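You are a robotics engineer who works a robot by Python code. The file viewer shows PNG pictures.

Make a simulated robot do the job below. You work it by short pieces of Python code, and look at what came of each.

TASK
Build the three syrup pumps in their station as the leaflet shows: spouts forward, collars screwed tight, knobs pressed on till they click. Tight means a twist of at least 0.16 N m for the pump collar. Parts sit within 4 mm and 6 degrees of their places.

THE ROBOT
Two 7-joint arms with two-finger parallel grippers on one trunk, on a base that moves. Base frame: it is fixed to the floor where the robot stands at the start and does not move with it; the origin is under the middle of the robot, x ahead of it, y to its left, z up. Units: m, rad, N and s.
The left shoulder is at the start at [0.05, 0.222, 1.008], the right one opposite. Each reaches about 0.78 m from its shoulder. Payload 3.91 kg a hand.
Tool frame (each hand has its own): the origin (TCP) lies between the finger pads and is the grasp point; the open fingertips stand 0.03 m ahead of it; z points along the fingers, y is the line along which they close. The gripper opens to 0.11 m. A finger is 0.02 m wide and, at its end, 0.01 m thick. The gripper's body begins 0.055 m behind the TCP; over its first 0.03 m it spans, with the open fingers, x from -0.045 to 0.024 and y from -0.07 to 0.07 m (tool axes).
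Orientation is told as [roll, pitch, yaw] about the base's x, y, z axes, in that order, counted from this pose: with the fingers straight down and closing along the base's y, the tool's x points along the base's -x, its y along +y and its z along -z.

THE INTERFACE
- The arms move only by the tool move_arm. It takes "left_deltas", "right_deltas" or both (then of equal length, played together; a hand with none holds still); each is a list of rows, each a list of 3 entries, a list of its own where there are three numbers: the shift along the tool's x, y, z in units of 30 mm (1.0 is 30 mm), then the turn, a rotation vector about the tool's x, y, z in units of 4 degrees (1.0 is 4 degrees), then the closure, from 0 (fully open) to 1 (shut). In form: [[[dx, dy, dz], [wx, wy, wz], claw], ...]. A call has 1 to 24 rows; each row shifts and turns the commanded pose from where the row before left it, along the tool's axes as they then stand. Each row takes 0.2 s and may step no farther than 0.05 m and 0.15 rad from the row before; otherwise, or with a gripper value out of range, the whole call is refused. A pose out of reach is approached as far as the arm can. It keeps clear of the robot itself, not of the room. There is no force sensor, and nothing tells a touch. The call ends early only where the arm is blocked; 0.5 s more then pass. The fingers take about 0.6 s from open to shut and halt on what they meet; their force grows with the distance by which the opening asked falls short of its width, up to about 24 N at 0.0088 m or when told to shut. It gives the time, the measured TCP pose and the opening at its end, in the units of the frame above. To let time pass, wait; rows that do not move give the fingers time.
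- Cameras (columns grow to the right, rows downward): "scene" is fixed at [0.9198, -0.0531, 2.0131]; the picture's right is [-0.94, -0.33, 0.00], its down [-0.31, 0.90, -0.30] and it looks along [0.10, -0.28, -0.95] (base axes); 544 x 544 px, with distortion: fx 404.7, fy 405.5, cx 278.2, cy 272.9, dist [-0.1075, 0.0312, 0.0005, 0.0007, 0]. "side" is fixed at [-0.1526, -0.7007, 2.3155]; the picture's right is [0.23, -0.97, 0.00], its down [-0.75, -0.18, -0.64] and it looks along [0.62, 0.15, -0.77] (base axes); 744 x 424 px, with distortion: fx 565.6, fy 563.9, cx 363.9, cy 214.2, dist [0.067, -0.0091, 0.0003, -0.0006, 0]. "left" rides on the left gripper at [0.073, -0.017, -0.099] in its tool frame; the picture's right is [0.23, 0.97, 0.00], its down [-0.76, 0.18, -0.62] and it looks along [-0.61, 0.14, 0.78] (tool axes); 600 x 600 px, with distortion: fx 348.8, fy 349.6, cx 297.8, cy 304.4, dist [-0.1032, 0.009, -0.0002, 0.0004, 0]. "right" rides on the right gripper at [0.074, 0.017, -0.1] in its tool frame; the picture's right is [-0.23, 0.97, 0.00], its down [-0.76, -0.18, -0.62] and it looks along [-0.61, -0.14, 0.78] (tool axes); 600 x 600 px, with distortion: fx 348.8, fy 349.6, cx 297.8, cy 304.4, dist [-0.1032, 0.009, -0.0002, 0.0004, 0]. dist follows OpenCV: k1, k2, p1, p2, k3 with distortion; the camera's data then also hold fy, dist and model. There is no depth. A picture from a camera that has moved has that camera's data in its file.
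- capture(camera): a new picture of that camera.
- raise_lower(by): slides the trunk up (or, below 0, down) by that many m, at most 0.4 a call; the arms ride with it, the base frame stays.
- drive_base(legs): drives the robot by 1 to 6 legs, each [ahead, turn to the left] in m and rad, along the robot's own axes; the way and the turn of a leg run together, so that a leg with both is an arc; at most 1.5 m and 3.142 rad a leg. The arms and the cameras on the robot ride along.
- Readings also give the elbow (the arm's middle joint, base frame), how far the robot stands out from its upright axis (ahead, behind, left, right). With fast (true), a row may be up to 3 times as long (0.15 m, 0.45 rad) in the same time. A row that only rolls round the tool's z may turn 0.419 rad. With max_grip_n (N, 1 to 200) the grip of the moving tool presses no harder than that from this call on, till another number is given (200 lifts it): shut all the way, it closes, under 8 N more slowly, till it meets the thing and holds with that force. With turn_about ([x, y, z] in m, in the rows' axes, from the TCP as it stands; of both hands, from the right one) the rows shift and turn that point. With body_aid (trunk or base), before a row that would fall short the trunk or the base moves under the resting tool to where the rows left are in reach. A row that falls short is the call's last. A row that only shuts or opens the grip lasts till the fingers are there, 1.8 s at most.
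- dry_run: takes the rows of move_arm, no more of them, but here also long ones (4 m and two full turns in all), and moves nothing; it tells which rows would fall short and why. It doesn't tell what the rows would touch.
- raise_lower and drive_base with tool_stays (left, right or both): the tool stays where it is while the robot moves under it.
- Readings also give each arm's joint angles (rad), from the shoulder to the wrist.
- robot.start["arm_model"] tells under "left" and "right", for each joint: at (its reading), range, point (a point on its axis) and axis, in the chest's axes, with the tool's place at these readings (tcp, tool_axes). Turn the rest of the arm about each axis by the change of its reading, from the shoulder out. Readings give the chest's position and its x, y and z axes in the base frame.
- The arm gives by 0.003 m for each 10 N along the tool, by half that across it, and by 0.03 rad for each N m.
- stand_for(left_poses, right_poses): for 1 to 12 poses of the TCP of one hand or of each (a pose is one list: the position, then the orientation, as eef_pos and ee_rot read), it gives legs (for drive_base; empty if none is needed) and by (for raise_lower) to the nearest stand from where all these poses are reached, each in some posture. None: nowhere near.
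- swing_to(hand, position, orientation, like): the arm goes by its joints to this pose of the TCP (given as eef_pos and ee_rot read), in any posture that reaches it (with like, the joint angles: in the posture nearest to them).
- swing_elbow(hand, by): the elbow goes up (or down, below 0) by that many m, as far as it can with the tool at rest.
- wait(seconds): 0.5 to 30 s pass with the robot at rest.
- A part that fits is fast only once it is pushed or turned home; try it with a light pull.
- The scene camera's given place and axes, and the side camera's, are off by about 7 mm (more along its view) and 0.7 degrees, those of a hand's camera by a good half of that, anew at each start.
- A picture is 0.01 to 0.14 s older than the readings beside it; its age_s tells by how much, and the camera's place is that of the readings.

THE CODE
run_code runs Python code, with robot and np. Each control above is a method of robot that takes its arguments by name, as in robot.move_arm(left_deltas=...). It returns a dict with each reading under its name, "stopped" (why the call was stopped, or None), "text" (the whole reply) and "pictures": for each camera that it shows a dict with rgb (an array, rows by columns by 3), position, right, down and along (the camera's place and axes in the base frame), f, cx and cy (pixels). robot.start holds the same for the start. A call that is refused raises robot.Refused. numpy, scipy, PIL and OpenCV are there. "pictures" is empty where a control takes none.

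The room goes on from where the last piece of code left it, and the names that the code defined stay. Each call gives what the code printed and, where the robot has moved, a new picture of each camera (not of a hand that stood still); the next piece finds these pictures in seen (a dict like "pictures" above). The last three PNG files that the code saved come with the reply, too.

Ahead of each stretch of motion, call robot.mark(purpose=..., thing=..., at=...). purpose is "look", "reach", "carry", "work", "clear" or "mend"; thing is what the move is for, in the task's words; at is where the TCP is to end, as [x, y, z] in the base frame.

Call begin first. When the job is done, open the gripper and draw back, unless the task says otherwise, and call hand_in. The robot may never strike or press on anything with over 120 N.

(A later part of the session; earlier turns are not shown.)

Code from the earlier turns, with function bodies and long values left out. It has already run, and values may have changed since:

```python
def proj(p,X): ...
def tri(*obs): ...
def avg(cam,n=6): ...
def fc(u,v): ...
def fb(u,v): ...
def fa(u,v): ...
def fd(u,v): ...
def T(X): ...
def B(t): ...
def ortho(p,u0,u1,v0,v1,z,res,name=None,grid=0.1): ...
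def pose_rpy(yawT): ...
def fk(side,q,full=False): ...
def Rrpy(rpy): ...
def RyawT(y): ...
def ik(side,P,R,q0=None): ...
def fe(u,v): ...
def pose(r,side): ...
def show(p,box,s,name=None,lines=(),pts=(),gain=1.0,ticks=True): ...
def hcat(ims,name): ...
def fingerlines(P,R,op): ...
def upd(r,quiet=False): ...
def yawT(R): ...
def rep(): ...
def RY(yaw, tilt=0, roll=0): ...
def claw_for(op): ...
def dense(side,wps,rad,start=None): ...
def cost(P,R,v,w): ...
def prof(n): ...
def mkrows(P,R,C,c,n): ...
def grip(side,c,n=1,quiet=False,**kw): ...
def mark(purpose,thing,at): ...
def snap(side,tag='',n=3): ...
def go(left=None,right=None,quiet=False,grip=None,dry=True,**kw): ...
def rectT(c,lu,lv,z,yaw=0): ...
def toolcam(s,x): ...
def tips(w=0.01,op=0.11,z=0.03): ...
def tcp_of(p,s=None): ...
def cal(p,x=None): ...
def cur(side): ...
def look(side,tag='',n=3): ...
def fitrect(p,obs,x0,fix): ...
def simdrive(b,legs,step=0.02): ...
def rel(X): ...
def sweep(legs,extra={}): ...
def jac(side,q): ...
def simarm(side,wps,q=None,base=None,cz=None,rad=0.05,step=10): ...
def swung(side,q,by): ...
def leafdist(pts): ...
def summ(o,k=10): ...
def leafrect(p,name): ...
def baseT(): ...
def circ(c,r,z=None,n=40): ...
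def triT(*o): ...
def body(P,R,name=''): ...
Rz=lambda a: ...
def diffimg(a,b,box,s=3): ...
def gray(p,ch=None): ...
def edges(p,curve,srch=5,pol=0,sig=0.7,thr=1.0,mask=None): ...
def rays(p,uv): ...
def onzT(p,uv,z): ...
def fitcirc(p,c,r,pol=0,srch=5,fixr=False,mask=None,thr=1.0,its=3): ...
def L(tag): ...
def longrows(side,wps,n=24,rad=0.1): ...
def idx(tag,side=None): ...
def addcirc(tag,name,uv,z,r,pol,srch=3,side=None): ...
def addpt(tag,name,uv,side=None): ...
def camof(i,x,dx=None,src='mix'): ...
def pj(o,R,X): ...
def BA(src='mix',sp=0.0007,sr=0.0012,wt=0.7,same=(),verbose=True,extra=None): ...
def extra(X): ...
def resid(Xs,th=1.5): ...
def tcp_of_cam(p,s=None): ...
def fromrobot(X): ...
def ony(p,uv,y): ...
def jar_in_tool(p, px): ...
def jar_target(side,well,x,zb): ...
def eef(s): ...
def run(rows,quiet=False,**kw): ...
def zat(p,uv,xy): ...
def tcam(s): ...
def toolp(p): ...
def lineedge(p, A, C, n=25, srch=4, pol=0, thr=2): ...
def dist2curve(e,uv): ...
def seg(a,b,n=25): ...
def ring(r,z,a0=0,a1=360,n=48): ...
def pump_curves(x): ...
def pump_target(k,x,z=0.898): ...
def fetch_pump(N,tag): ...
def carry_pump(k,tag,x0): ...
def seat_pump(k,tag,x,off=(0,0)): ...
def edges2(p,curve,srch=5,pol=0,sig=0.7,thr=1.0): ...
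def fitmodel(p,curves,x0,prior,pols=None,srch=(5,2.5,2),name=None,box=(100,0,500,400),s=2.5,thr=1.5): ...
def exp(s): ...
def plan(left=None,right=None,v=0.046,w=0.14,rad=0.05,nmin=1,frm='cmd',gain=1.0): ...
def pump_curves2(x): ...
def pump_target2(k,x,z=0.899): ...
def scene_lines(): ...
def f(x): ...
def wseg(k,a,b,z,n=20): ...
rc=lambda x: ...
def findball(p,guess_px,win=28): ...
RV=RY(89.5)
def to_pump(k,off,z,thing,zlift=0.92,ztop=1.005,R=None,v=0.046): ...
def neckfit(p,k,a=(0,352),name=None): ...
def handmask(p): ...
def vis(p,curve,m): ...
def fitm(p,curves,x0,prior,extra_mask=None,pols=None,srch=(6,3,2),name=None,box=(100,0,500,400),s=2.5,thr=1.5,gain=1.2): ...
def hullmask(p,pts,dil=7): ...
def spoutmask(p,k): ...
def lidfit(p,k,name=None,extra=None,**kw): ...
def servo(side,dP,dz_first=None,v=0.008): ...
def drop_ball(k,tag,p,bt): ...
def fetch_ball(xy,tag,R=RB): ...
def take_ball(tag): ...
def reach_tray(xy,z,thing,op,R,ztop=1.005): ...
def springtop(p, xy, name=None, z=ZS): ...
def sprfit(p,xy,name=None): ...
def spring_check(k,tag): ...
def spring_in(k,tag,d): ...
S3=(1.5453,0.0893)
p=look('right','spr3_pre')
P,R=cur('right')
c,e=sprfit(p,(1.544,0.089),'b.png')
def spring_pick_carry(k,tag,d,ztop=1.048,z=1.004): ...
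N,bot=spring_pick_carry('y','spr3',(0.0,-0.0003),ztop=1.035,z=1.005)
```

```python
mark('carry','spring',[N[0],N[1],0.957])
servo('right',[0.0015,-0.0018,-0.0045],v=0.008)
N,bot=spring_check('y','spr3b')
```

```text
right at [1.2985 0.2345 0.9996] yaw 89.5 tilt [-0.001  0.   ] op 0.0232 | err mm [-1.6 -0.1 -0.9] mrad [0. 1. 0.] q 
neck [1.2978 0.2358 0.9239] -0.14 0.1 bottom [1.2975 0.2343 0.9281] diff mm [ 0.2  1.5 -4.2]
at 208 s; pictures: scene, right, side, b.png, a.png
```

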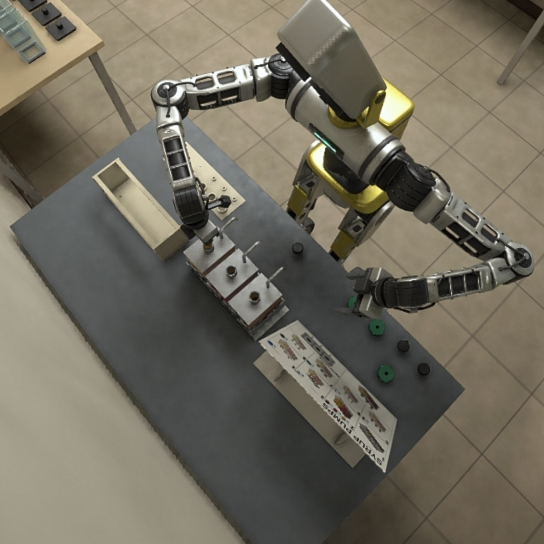

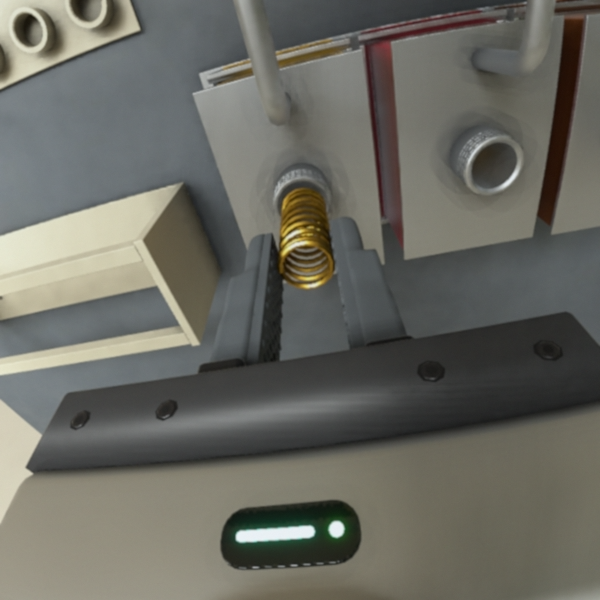

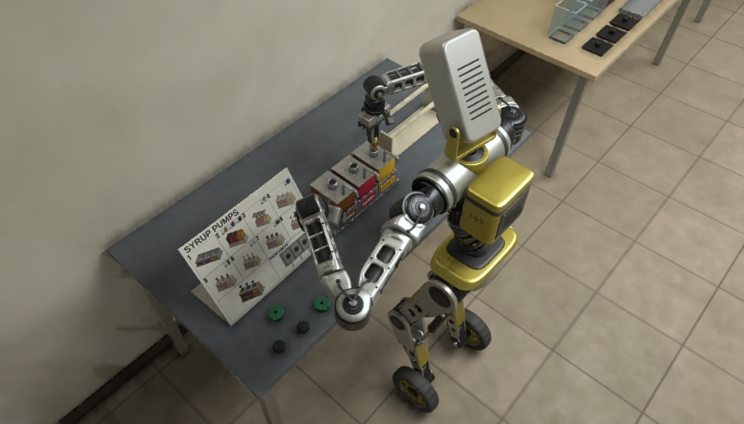

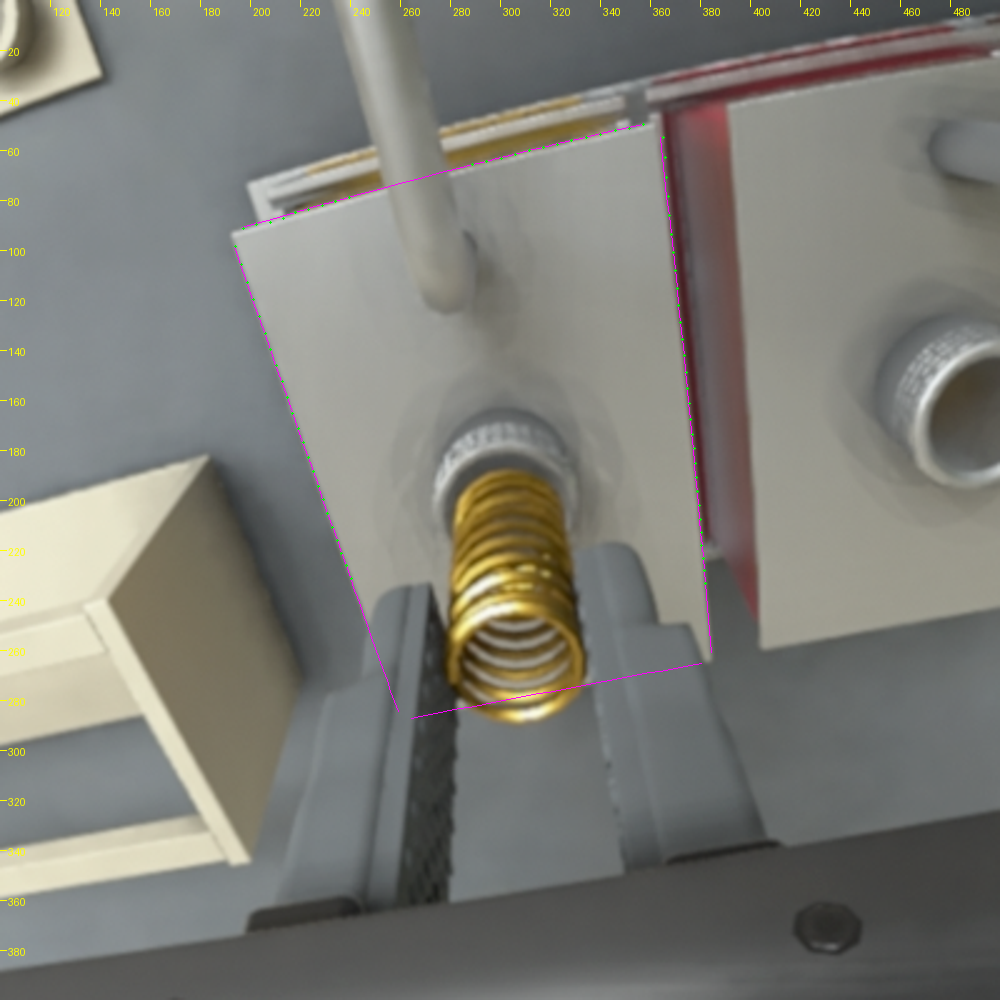

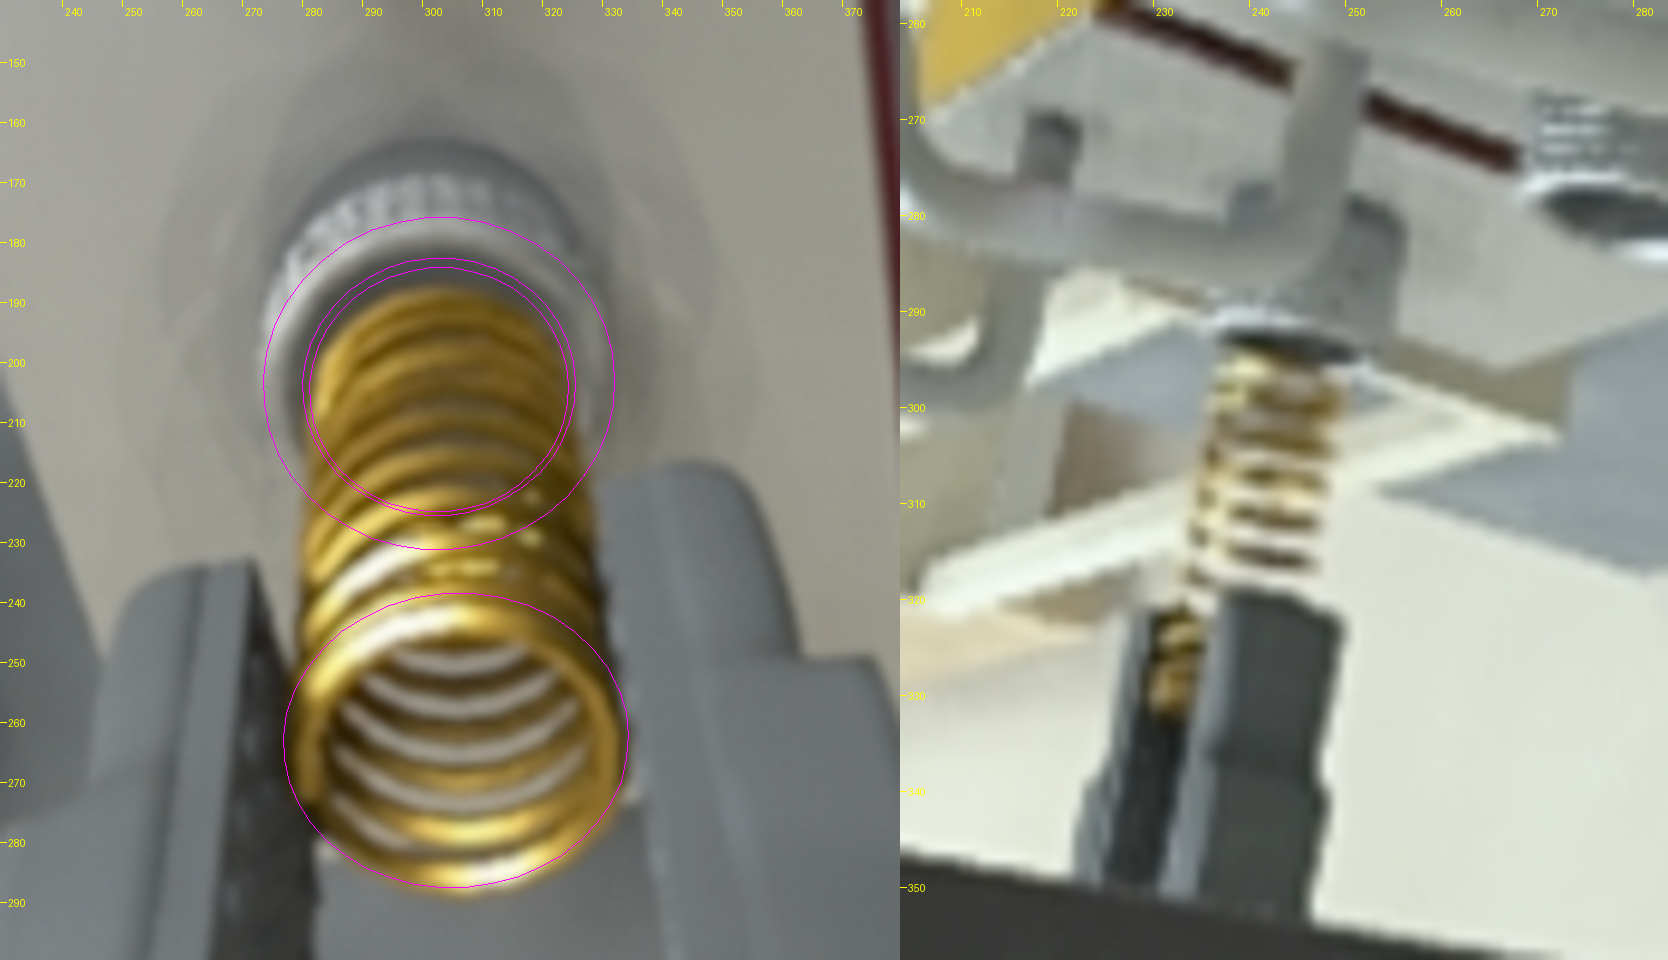

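```python
ok=spring_in('y','spr3',(0.0003,0.0001))
# plan the plungers
p=L('spr3_pre')
PL=[(1.6017,0.087),(1.6577,0.0874),(1.7137,0.0869)]
ls=[]
for c in PL:
    c=(c[0]-0.0015,c[1]+0.001)
    ls+=[circ(c,0.004,0.869),circ(c,0.0115,0.783)]
show(p,(0,160,260,360),5,'b.png',lines=ls,gain=1.0)
```

```text
right at [1.2998 0.2357 0.9587] yaw 89.5 tilt [-0.001  0.   ] op 0.0232 | err mm [-0.6  1.   1.3] mrad [0. 1. 0.] q 
corr 0.9829203631620009
right at [1.2999 0.2357 0.9586] yaw 89.5 tilt [-0.001  0.   ] op 0.0399 | err mm [-0.5  1.   1.2] mrad [0. 1. 0.] q
at 210 s; pictures: scene, right, side, a.png, b.png
```

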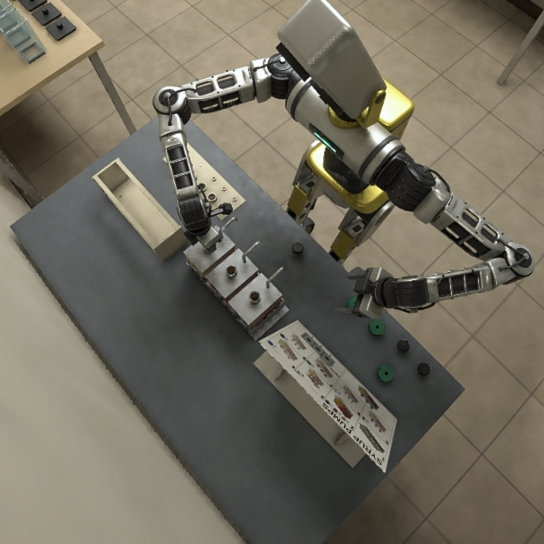

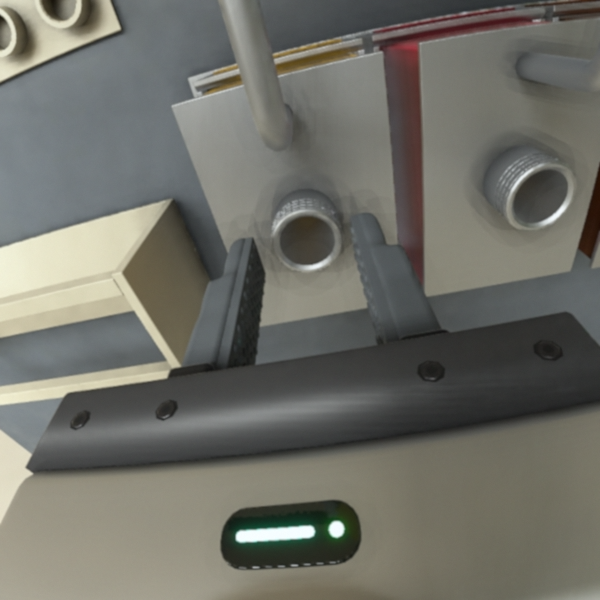

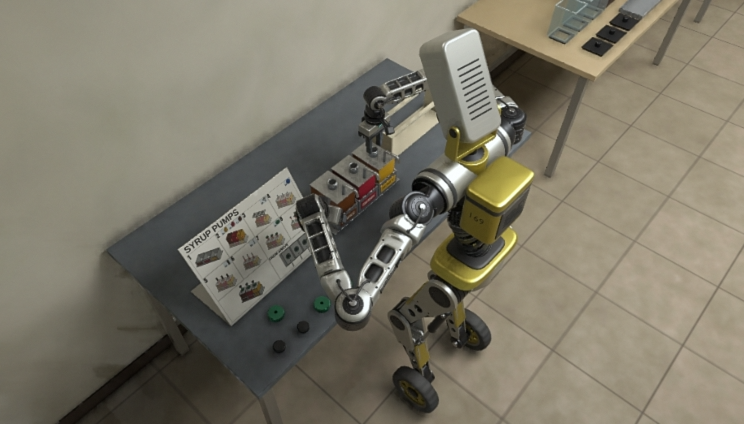

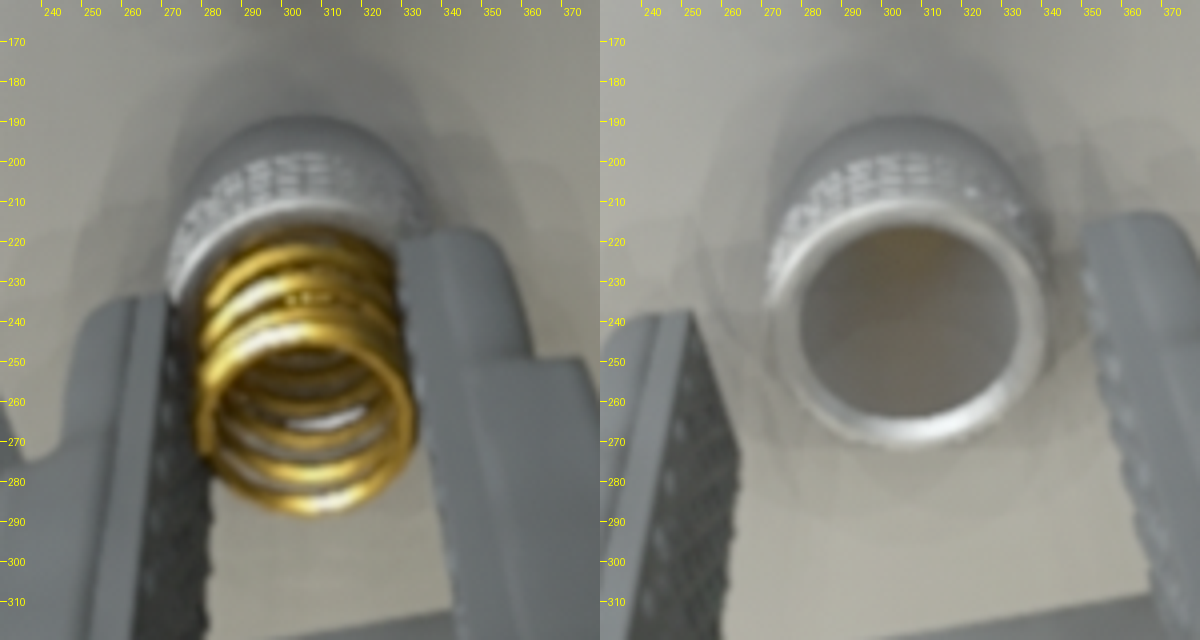

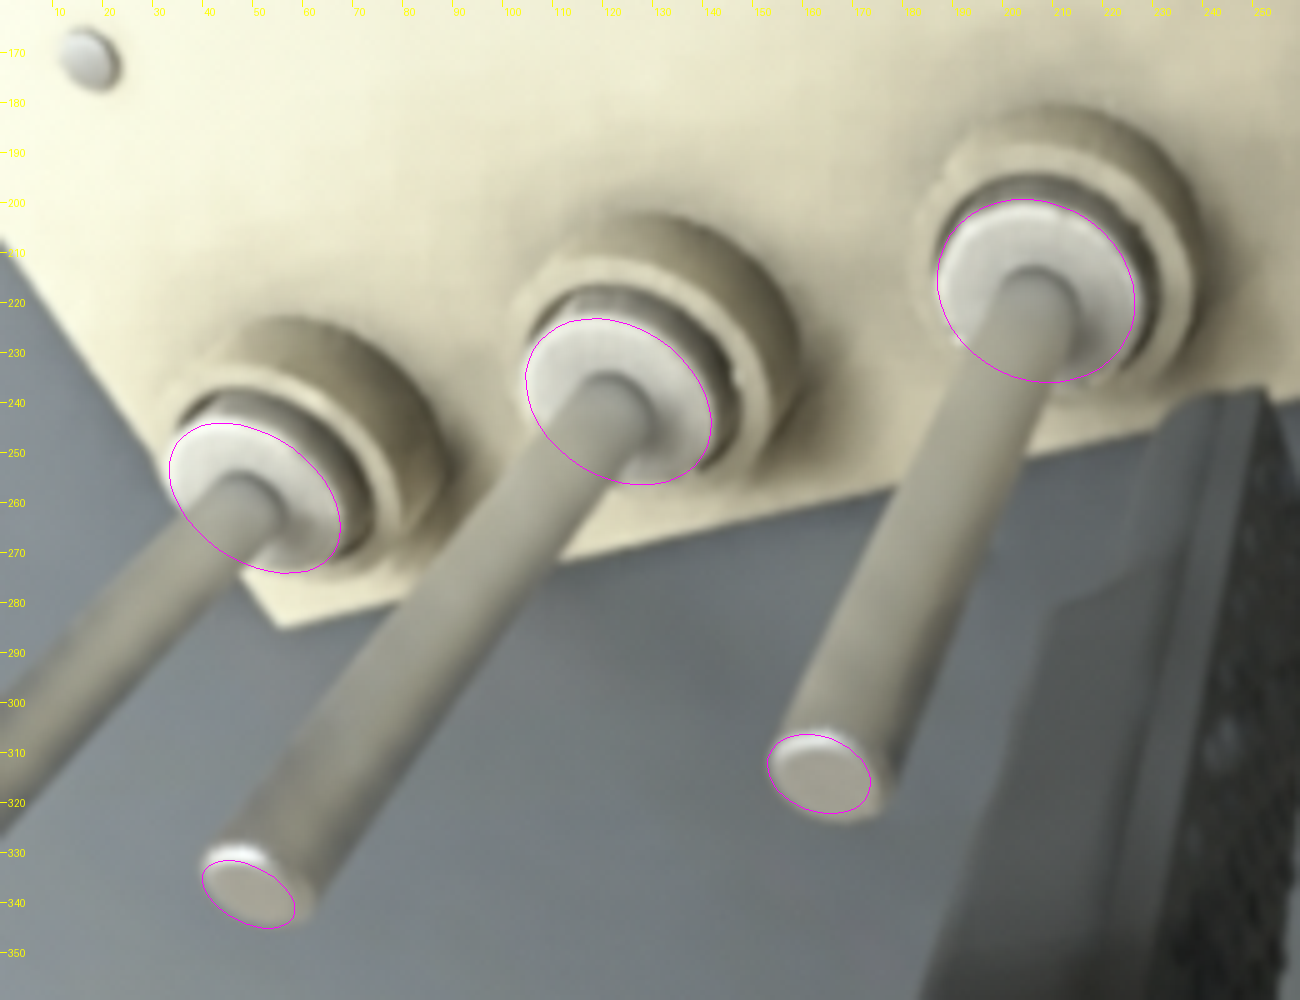

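```python
p1=L('spr3_pre');p2=L('spr3_grip');p3=L('spr2_pre')
def pistfit(p,c,name=None,box=None):
    cv=lambda x:[B(ring(x[2],0,-200,20,36)+[c[0]+x[0],c[1]+x[1],0.783])]
    return fitm(p,cv,[0,0,0.0118],[.003,.003,.001],srch=(3,2,2),name=name,box=box or (0,160,260,360),s=5)
for q in (p1,p2):
    for c in PL: 
        x,e=pistfit(q,(c[0]-0.0015,c[1]+0.001));print(np.array(c)+[-0.0015,0.001]+x[:2],x[2],e)
show(p2,(0,190,260,420),5,'b.png',gain=1.0)
for c in PL:
    o=simarm('right',[([1.2999,0.2357,1.0],None),([1.41,0.15,1.0],RV),([c[0],c[1],0.97],RV),([c[0],c[1],0.845],RV)]);summ(o[-1:])
```

```text
[1.6001 0.0888] 0.012041057534150303 0.07704956541037043
[1.6561 0.0884] 0.012228300038499939 0.1956320329258886
[1.712  0.0875] 0.01214376159367252 0.1500556626087775
[1.6017 0.0894] 0.012097636959768168 0.09025969317528593
[1.658  0.0886] 0.012007066818493043 0.1934250455688388
[1.7143 0.088 ] 0.012083129587195441 0.16354421895100824
[1.6017 0.087  0.845 ] elb [ 1.7131 -0.138   1.1775] leaf 0.663 q [ 1.36  1.48 -1.92  1.97 -1.83  1.07 -2.6 ]  
[1.6577 0.0874 0.845 ] elb [ 1.715  -0.1547  1.1815] leaf 0.683 q [ 1.39  1.54 -1.93  1.83 -1.73  1.05 -2.82]  
[1.7137 0.0869 0.845 ] elb [ 1.7154 -0.161   1.1828] leaf 0.683 q [ 1.4   1.56 -1.94  1.65 -1.62  1.04 -3.04] LIM
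at 210 s; pictures: b.png
```

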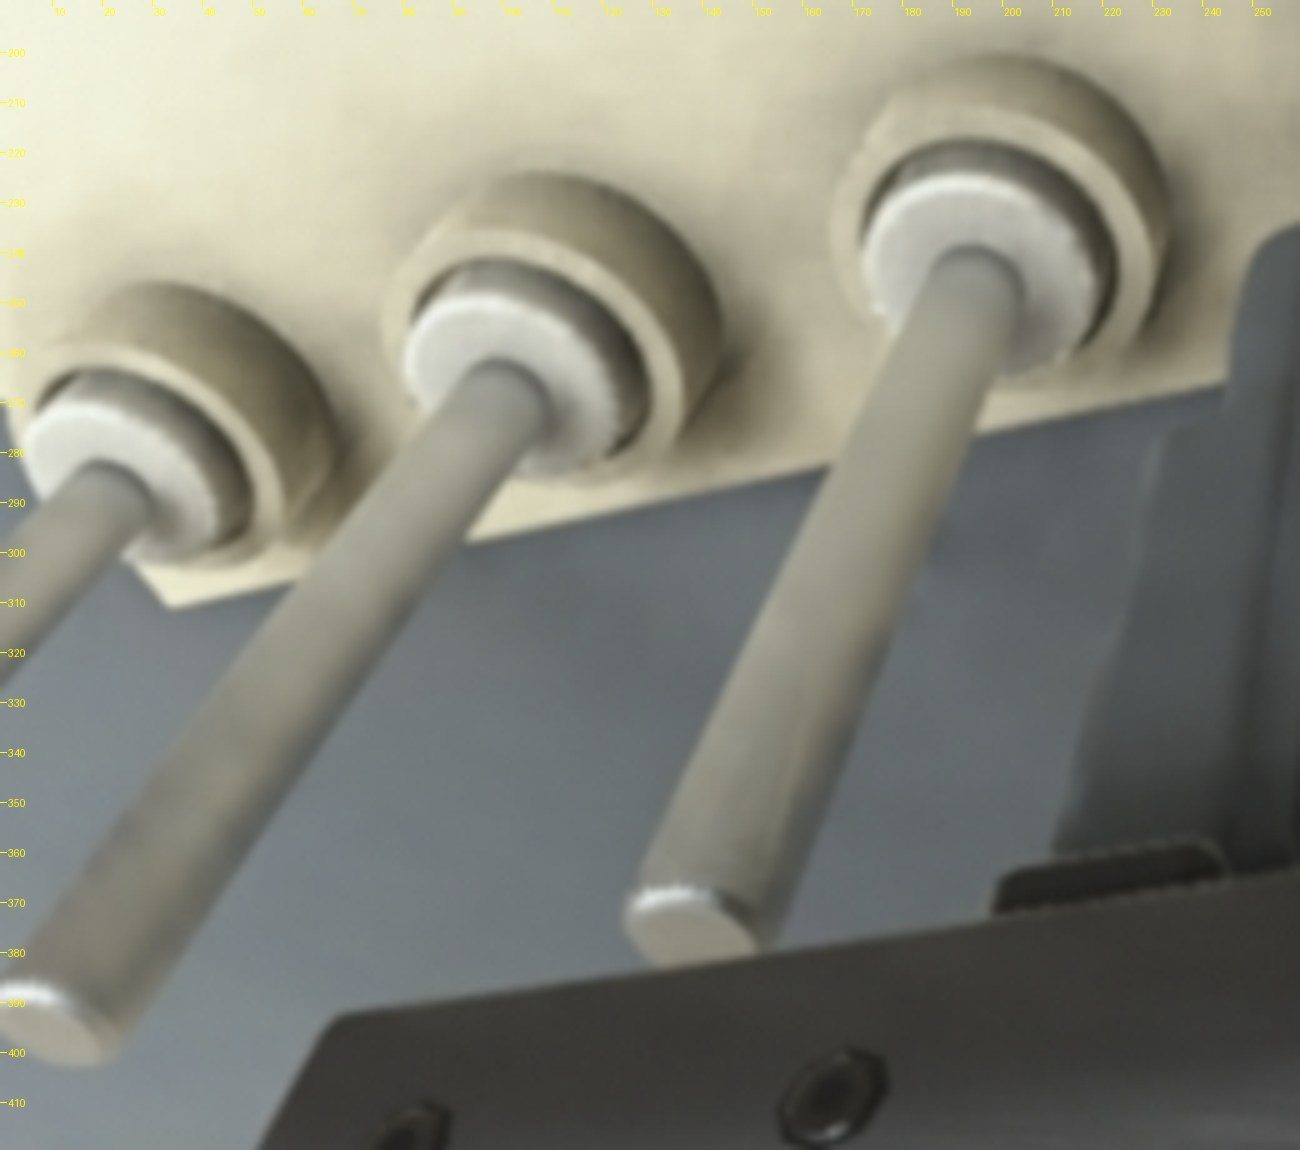

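```python
PL=[(1.6015,0.0888),(1.6577,0.0883),(1.7139,0.0877)]
def reach_plunger(c,R,ztop=1.0):
    P,_=exp('right');mark('reach','plunger',[*c,0.848])
    go(right=[([P[0],P[1],ztop],None),([1.41,0.16,ztop],None),([c[0],c[1],0.975],R,claw_for(0.03)),([*c,0.905],R)],rad=[0.02,0.08,0.05],quiet=True)
def plunger_aim(c,tag):
    p=look('right',tag+'_pre');P,R=cur('right')
    x,e=pistfit(p,c);cc=np.array(c)+x[:2]
    ct,r,e2,n=fitcirc(p,[*cc,0.869],0.0043,pol=0,srch=3)
    print('TCP',P,'piston',cc,x[2],e,'rod top',ct,r,e2,'diff',((cc-P[:2])*1e3).round(1),((ct[:2]-P[:2])*1e3).round(1))
    show(p,(240,100,380,290),6,'a.png',lines=[circ(cc,0.012,0.783),circ(ct,r)])
    return cc,ct
reach_plunger(PL[0],RV)
cc,ct=plunger_aim(PL[0],'pl1')
```

```text
right at [1.6022 0.0901 0.9022] yaw 89.8 tilt [-0.006 -0.002] op 0.0305 | err mm [ 0.7  1.3 -2.8] mrad [-2.  6.  5.] q 
TCP [1.6008 0.0894 0.9028] piston [1.6007 0.0869] 0.011707691468966571 0.16208230844331886 rod top [1.6009 0.0874 0.869 ] 0.004566065715416881 0.1573808937880613 diff [-0.1 -2.5] [ 0.1 -2. ]
at 213 s; pictures: scene, right, side, a.png
```

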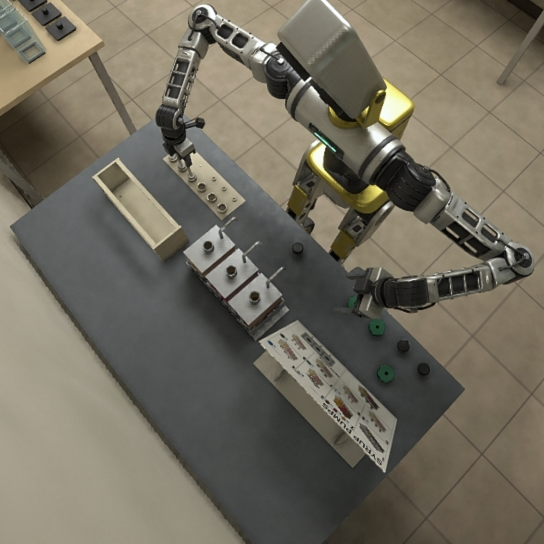

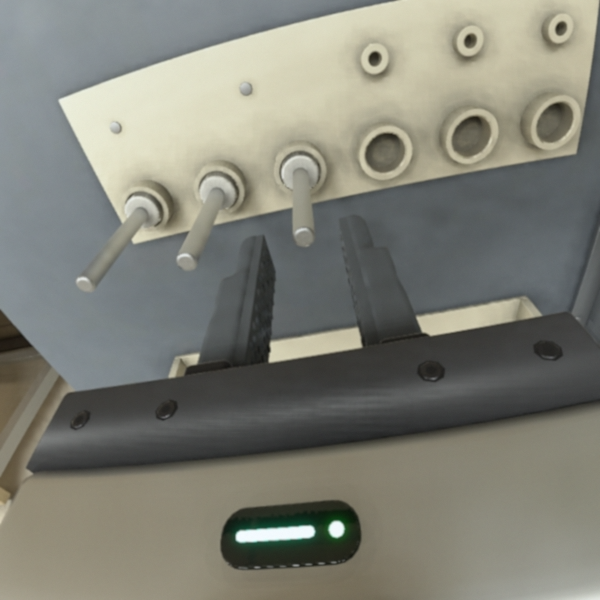

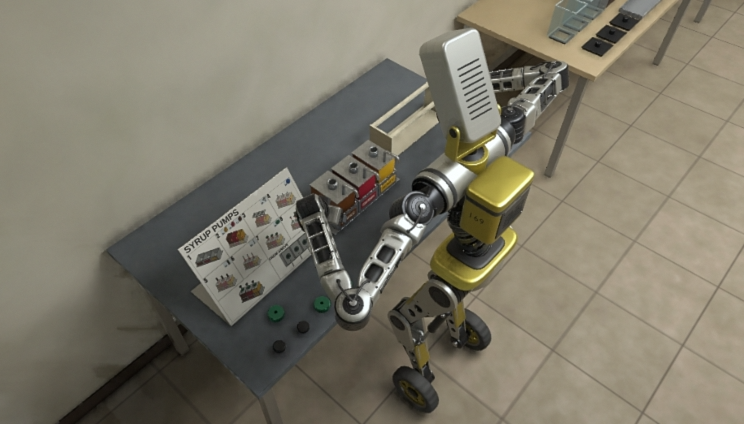

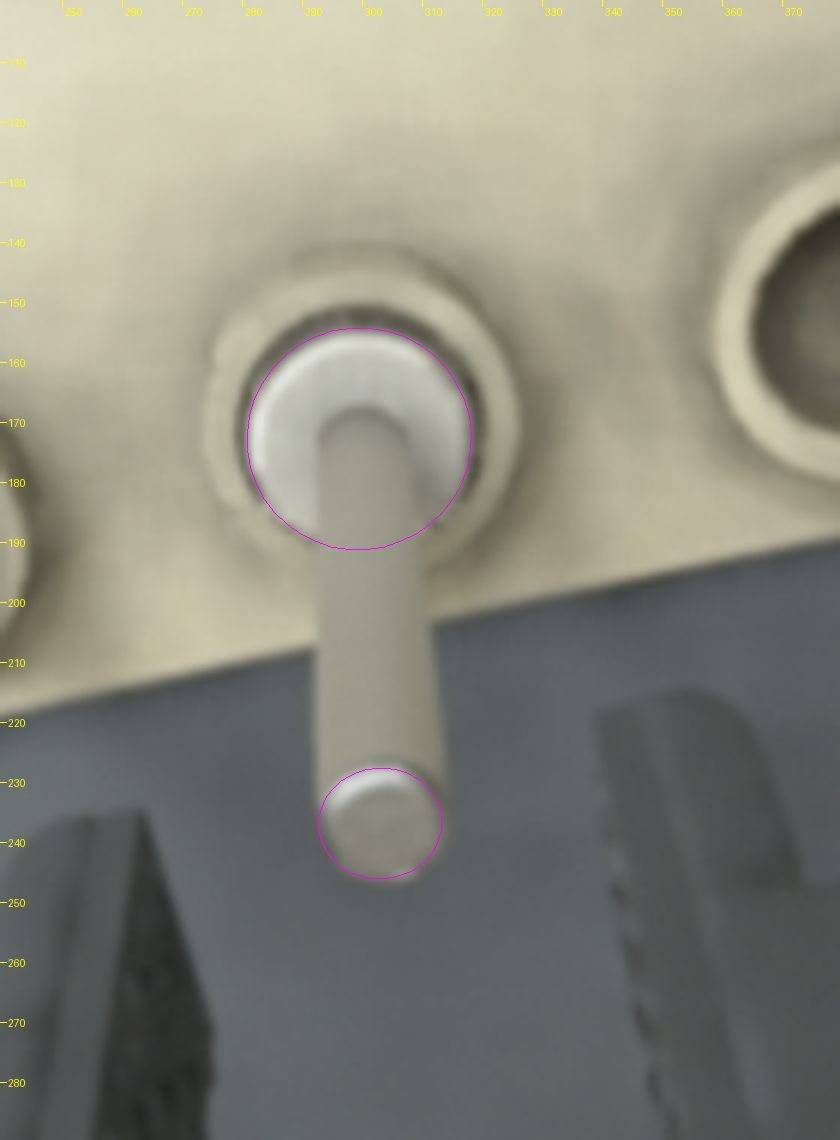

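```python
servo('right',[0.0,-0.0018,0.848-0.9035],v=0.022)
r=grip('right',1.0,max_grip_n=12)
p=look('right','pl1_grip');P,R=cur('right');print(P)
x,e=pistfit(p,P[:2]);print(x,e)
show(p,(230,150,380,350),5,'a.png',lines=[circ(P[:2]+x[:2],0.012,0.783)])
```

```text
right at [1.6012 0.0878 0.8492] yaw 89.6 tilt [-0.004 -0.001] op 0.0305 | err mm [-0.3  0.8 -0.3] mrad [-1.  4.  2.] q 
right at [1.6012 0.0877 0.8492] yaw 89.9 tilt [-0.006  0.   ] op 0.0092 | err mm [-0.3  0.7 -0.3] mrad [0. 6. 6.] q [1.319, 1.485, -1.861, 1.97, -1.817, 1.084, -2.609]
[1.6004 0.0867 0.8489]
[-0.0001  0.0016  0.012 ] 0.12281719282566084
at 215 s; pictures: scene, right, side, a.png
```

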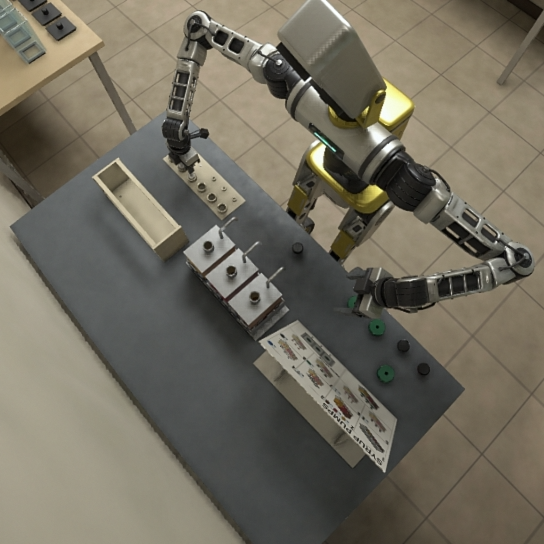

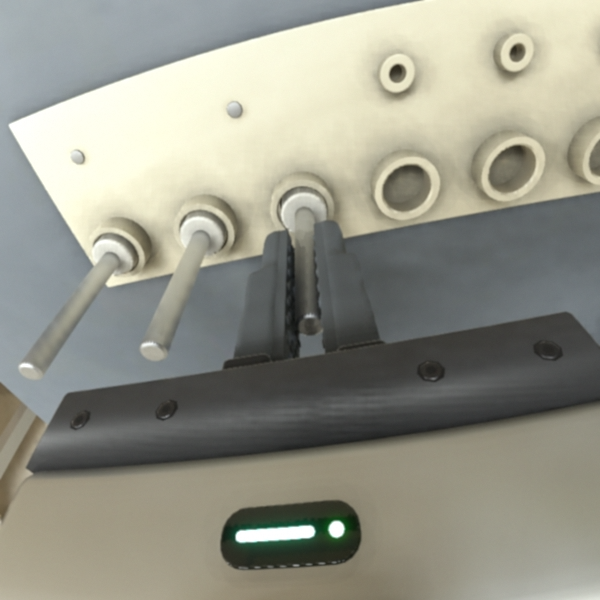

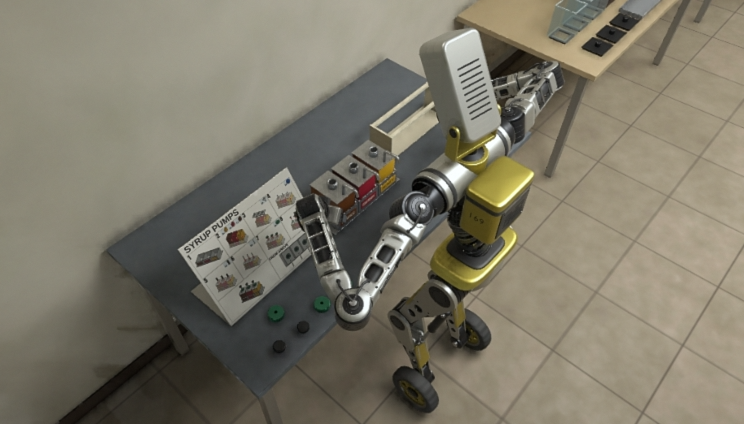

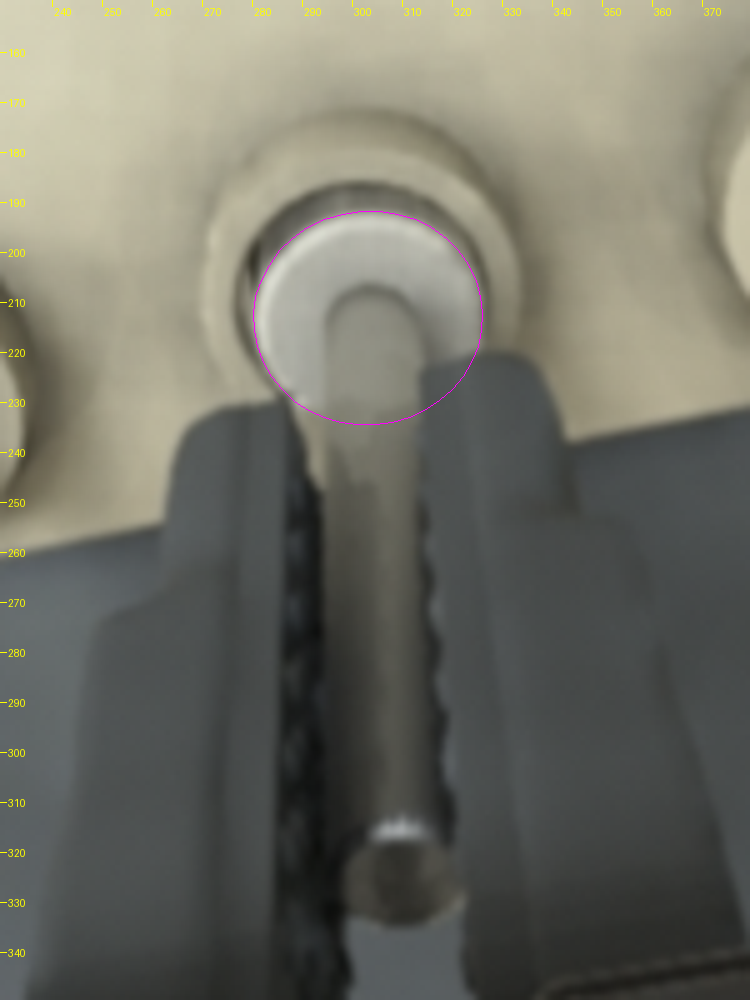

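```python
def pist_tool(p,z=0.066):
    q=toolp(p)
    cv=lambda x:[ring(x[2],0,-110,110,36)+[x[0],x[1],z]]
    x,e=fitm(q,cv,[-0.001,0,0.012],[.003,.003,.0005],srch=(4,2,2),pols=None)
    return x,e
def plunger_check(k,tag,zt=0.066,L_=0.019):
    p=look('right',tag+'_above');pl=look('left',tag+'_above_L')
    P,R=cur('right')
    cv=lambda x:[B(ring(x[2],0,-200,20,36)+[P[0]+x[0],P[1]+x[1],P[2]-zt])]
    x,e=fitm(p,cv,[0,0.001,0.012],[.003,.003,.0005],srch=(3,2,2),pols=[-1] if False else None)
    top=P+[x[0],x[1],-zt];bot=top+R[:,2]*L_
    em=hullmask(p,np.vstack([circ(top,0.013),circ(bot,0.013),circ(P,0.005)]))
    N,yw,er=lidfit(p,k,name='b.png',extra=em);print('neck',N,yw,er,'piston',x,e,'bottom',bot,'diff mm',((N-bot)*1e3).round(1))
    a=show(p,(255,150,355,250),9.6,gain=1.2,lines=[circ(N,0.0124),circ(N,0.016),circ(bot,0.012),circ(top,0.012)])
    c=proj(pl,B(N))[0].round().astype(int)
    b=show(pl,(c[0]-40,c[1]-35,c[0]+40,c[1]+65),9.6,gain=1.3);hcat([a,b],'a.png')
    return N,bot
Pt=to_pump('b',np.array([-0.0014,0,0]),1.019,'plunger',zlift=0.94,ztop=1.062)
N,bot=plunger_check('b','pl1')
```

```text
right at [1.0885 0.2366 1.0194] yaw 89.8 tilt [-0.    -0.002] op 0.0092 | err mm [-3.  -0.8  0.4] mrad [-2.  0.  5.] q [1.641, -0.18, -1.627, 1.045, -1.475, 1.545, -1.936]
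neck [1.09   0.2402 0.9218] -0.05 0.15 piston [0.0003 0.0017 0.0119] 0.14132397645452677 bottom [1.0874 0.2395 0.9328] diff mm [  2.6   0.6 -11. ]
at 219 s; pictures: scene, right, side, b.png, a.png
```

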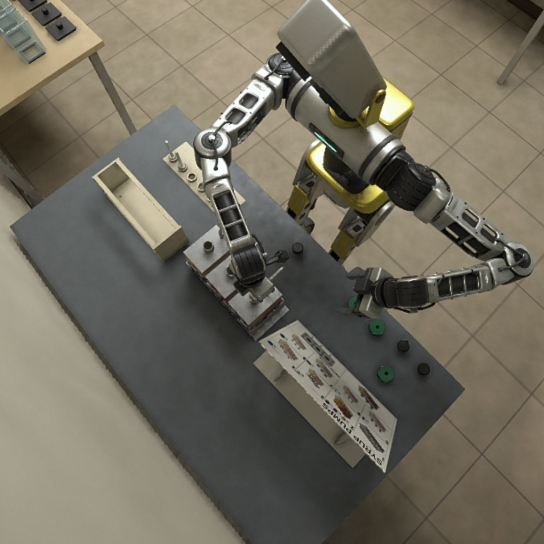

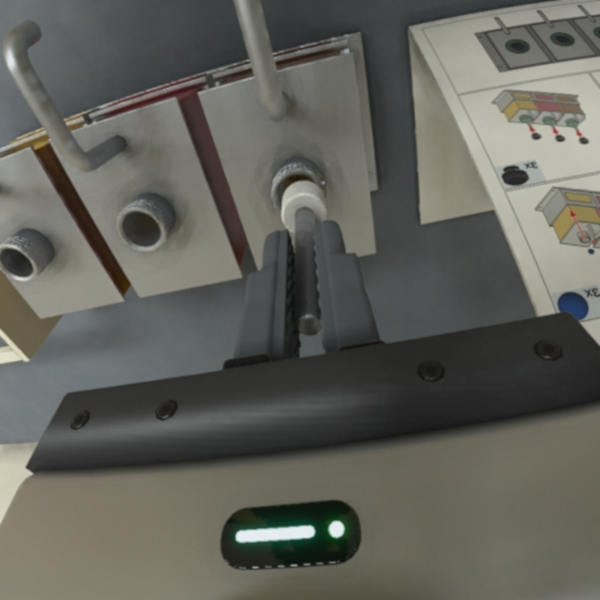

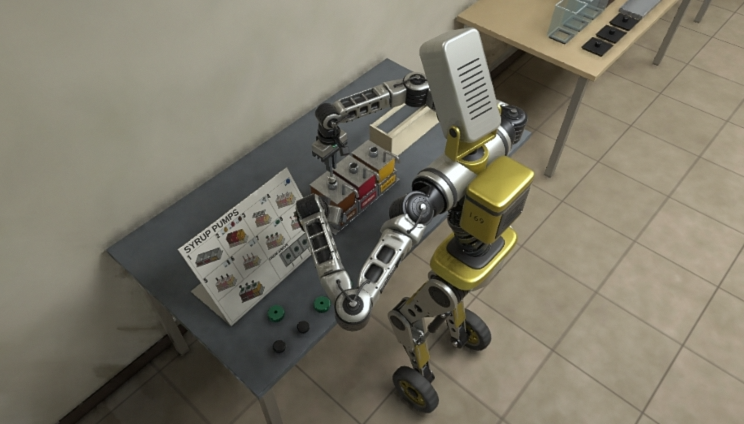

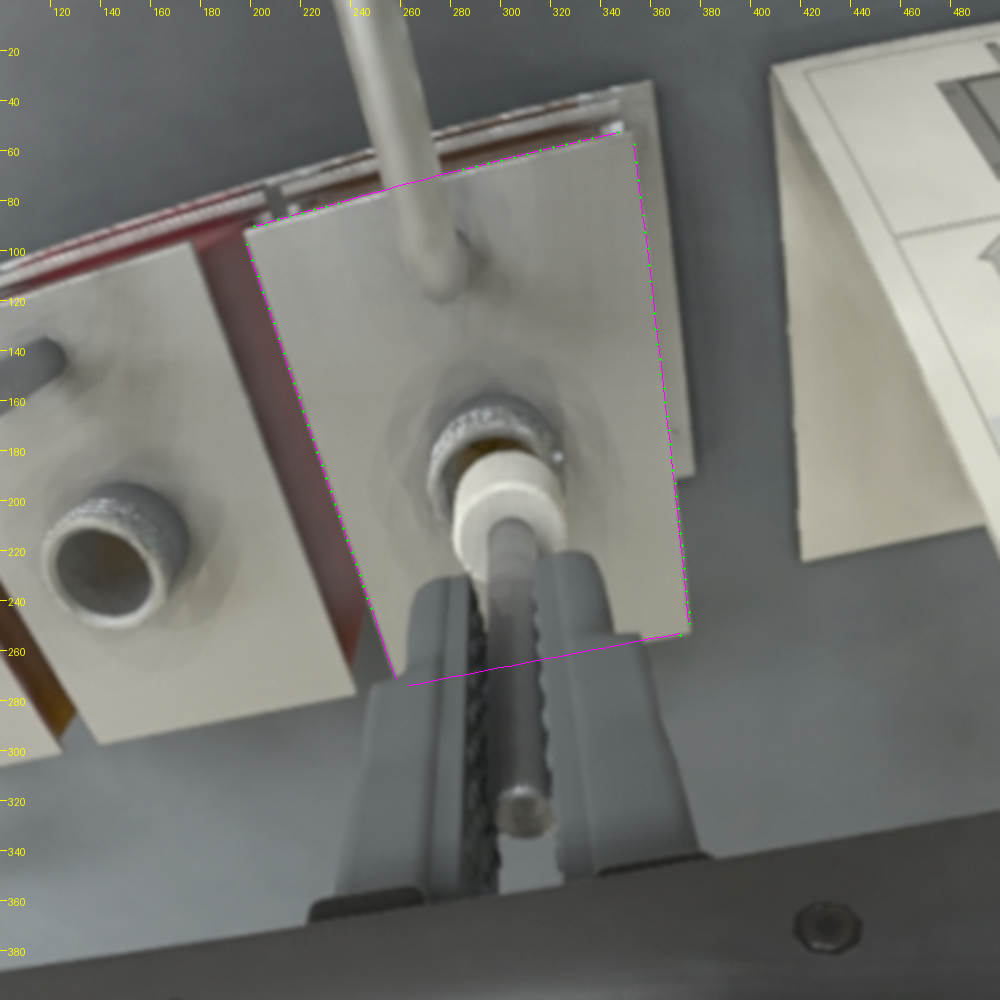

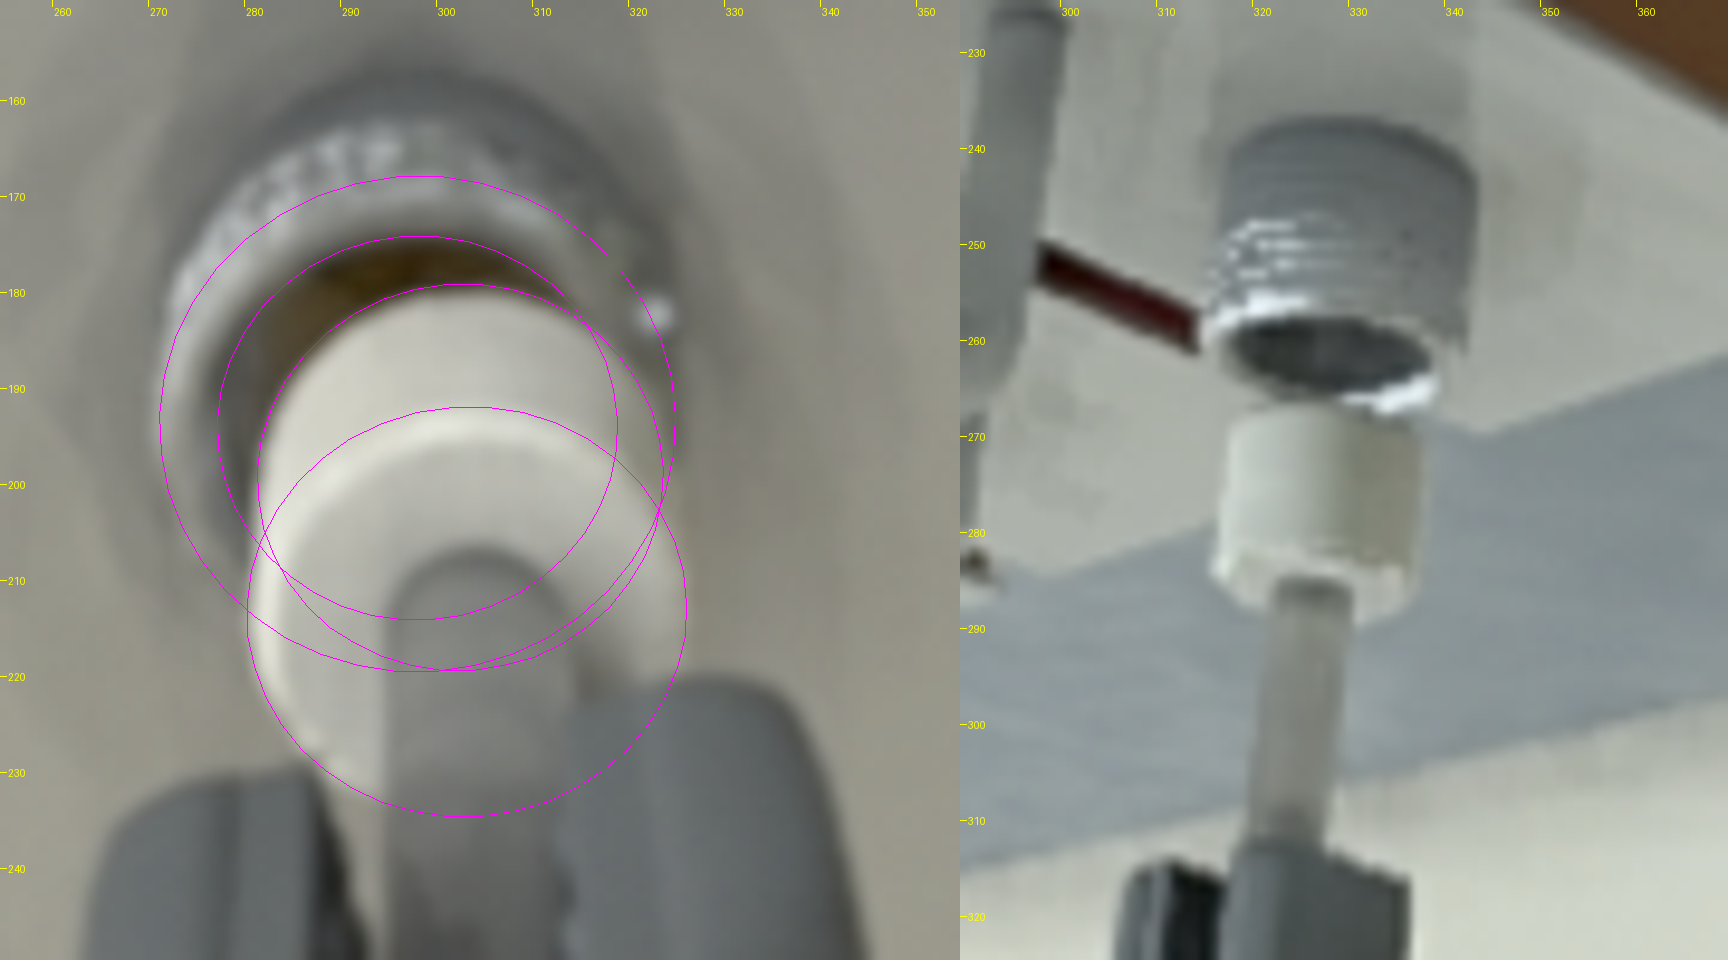

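```python
mark('carry','plunger',[N[0],N[1]-0.0015,0.968])
servo('right',[0.0017,0.0002,-0.007],v=0.008)
N,bot=plunger_check('b','pl1b')
```

```text
right at [1.092  0.2368 1.0125] yaw 89.8 tilt [-0.003 -0.001] op 0.0092 | err mm [-1.2 -0.8  0.5] mrad [-1.  3.  5.] q 
neck [1.092  0.2379 0.9232] 0.09 0.18 piston [0.0002 0.0017 0.012 ] 0.0689818809878685 bottom [1.0912 0.2382 0.9278] diff mm [ 0.8 -0.3 -4.6]
at 220 s; pictures: scene, right, side, b.png, a.png
```

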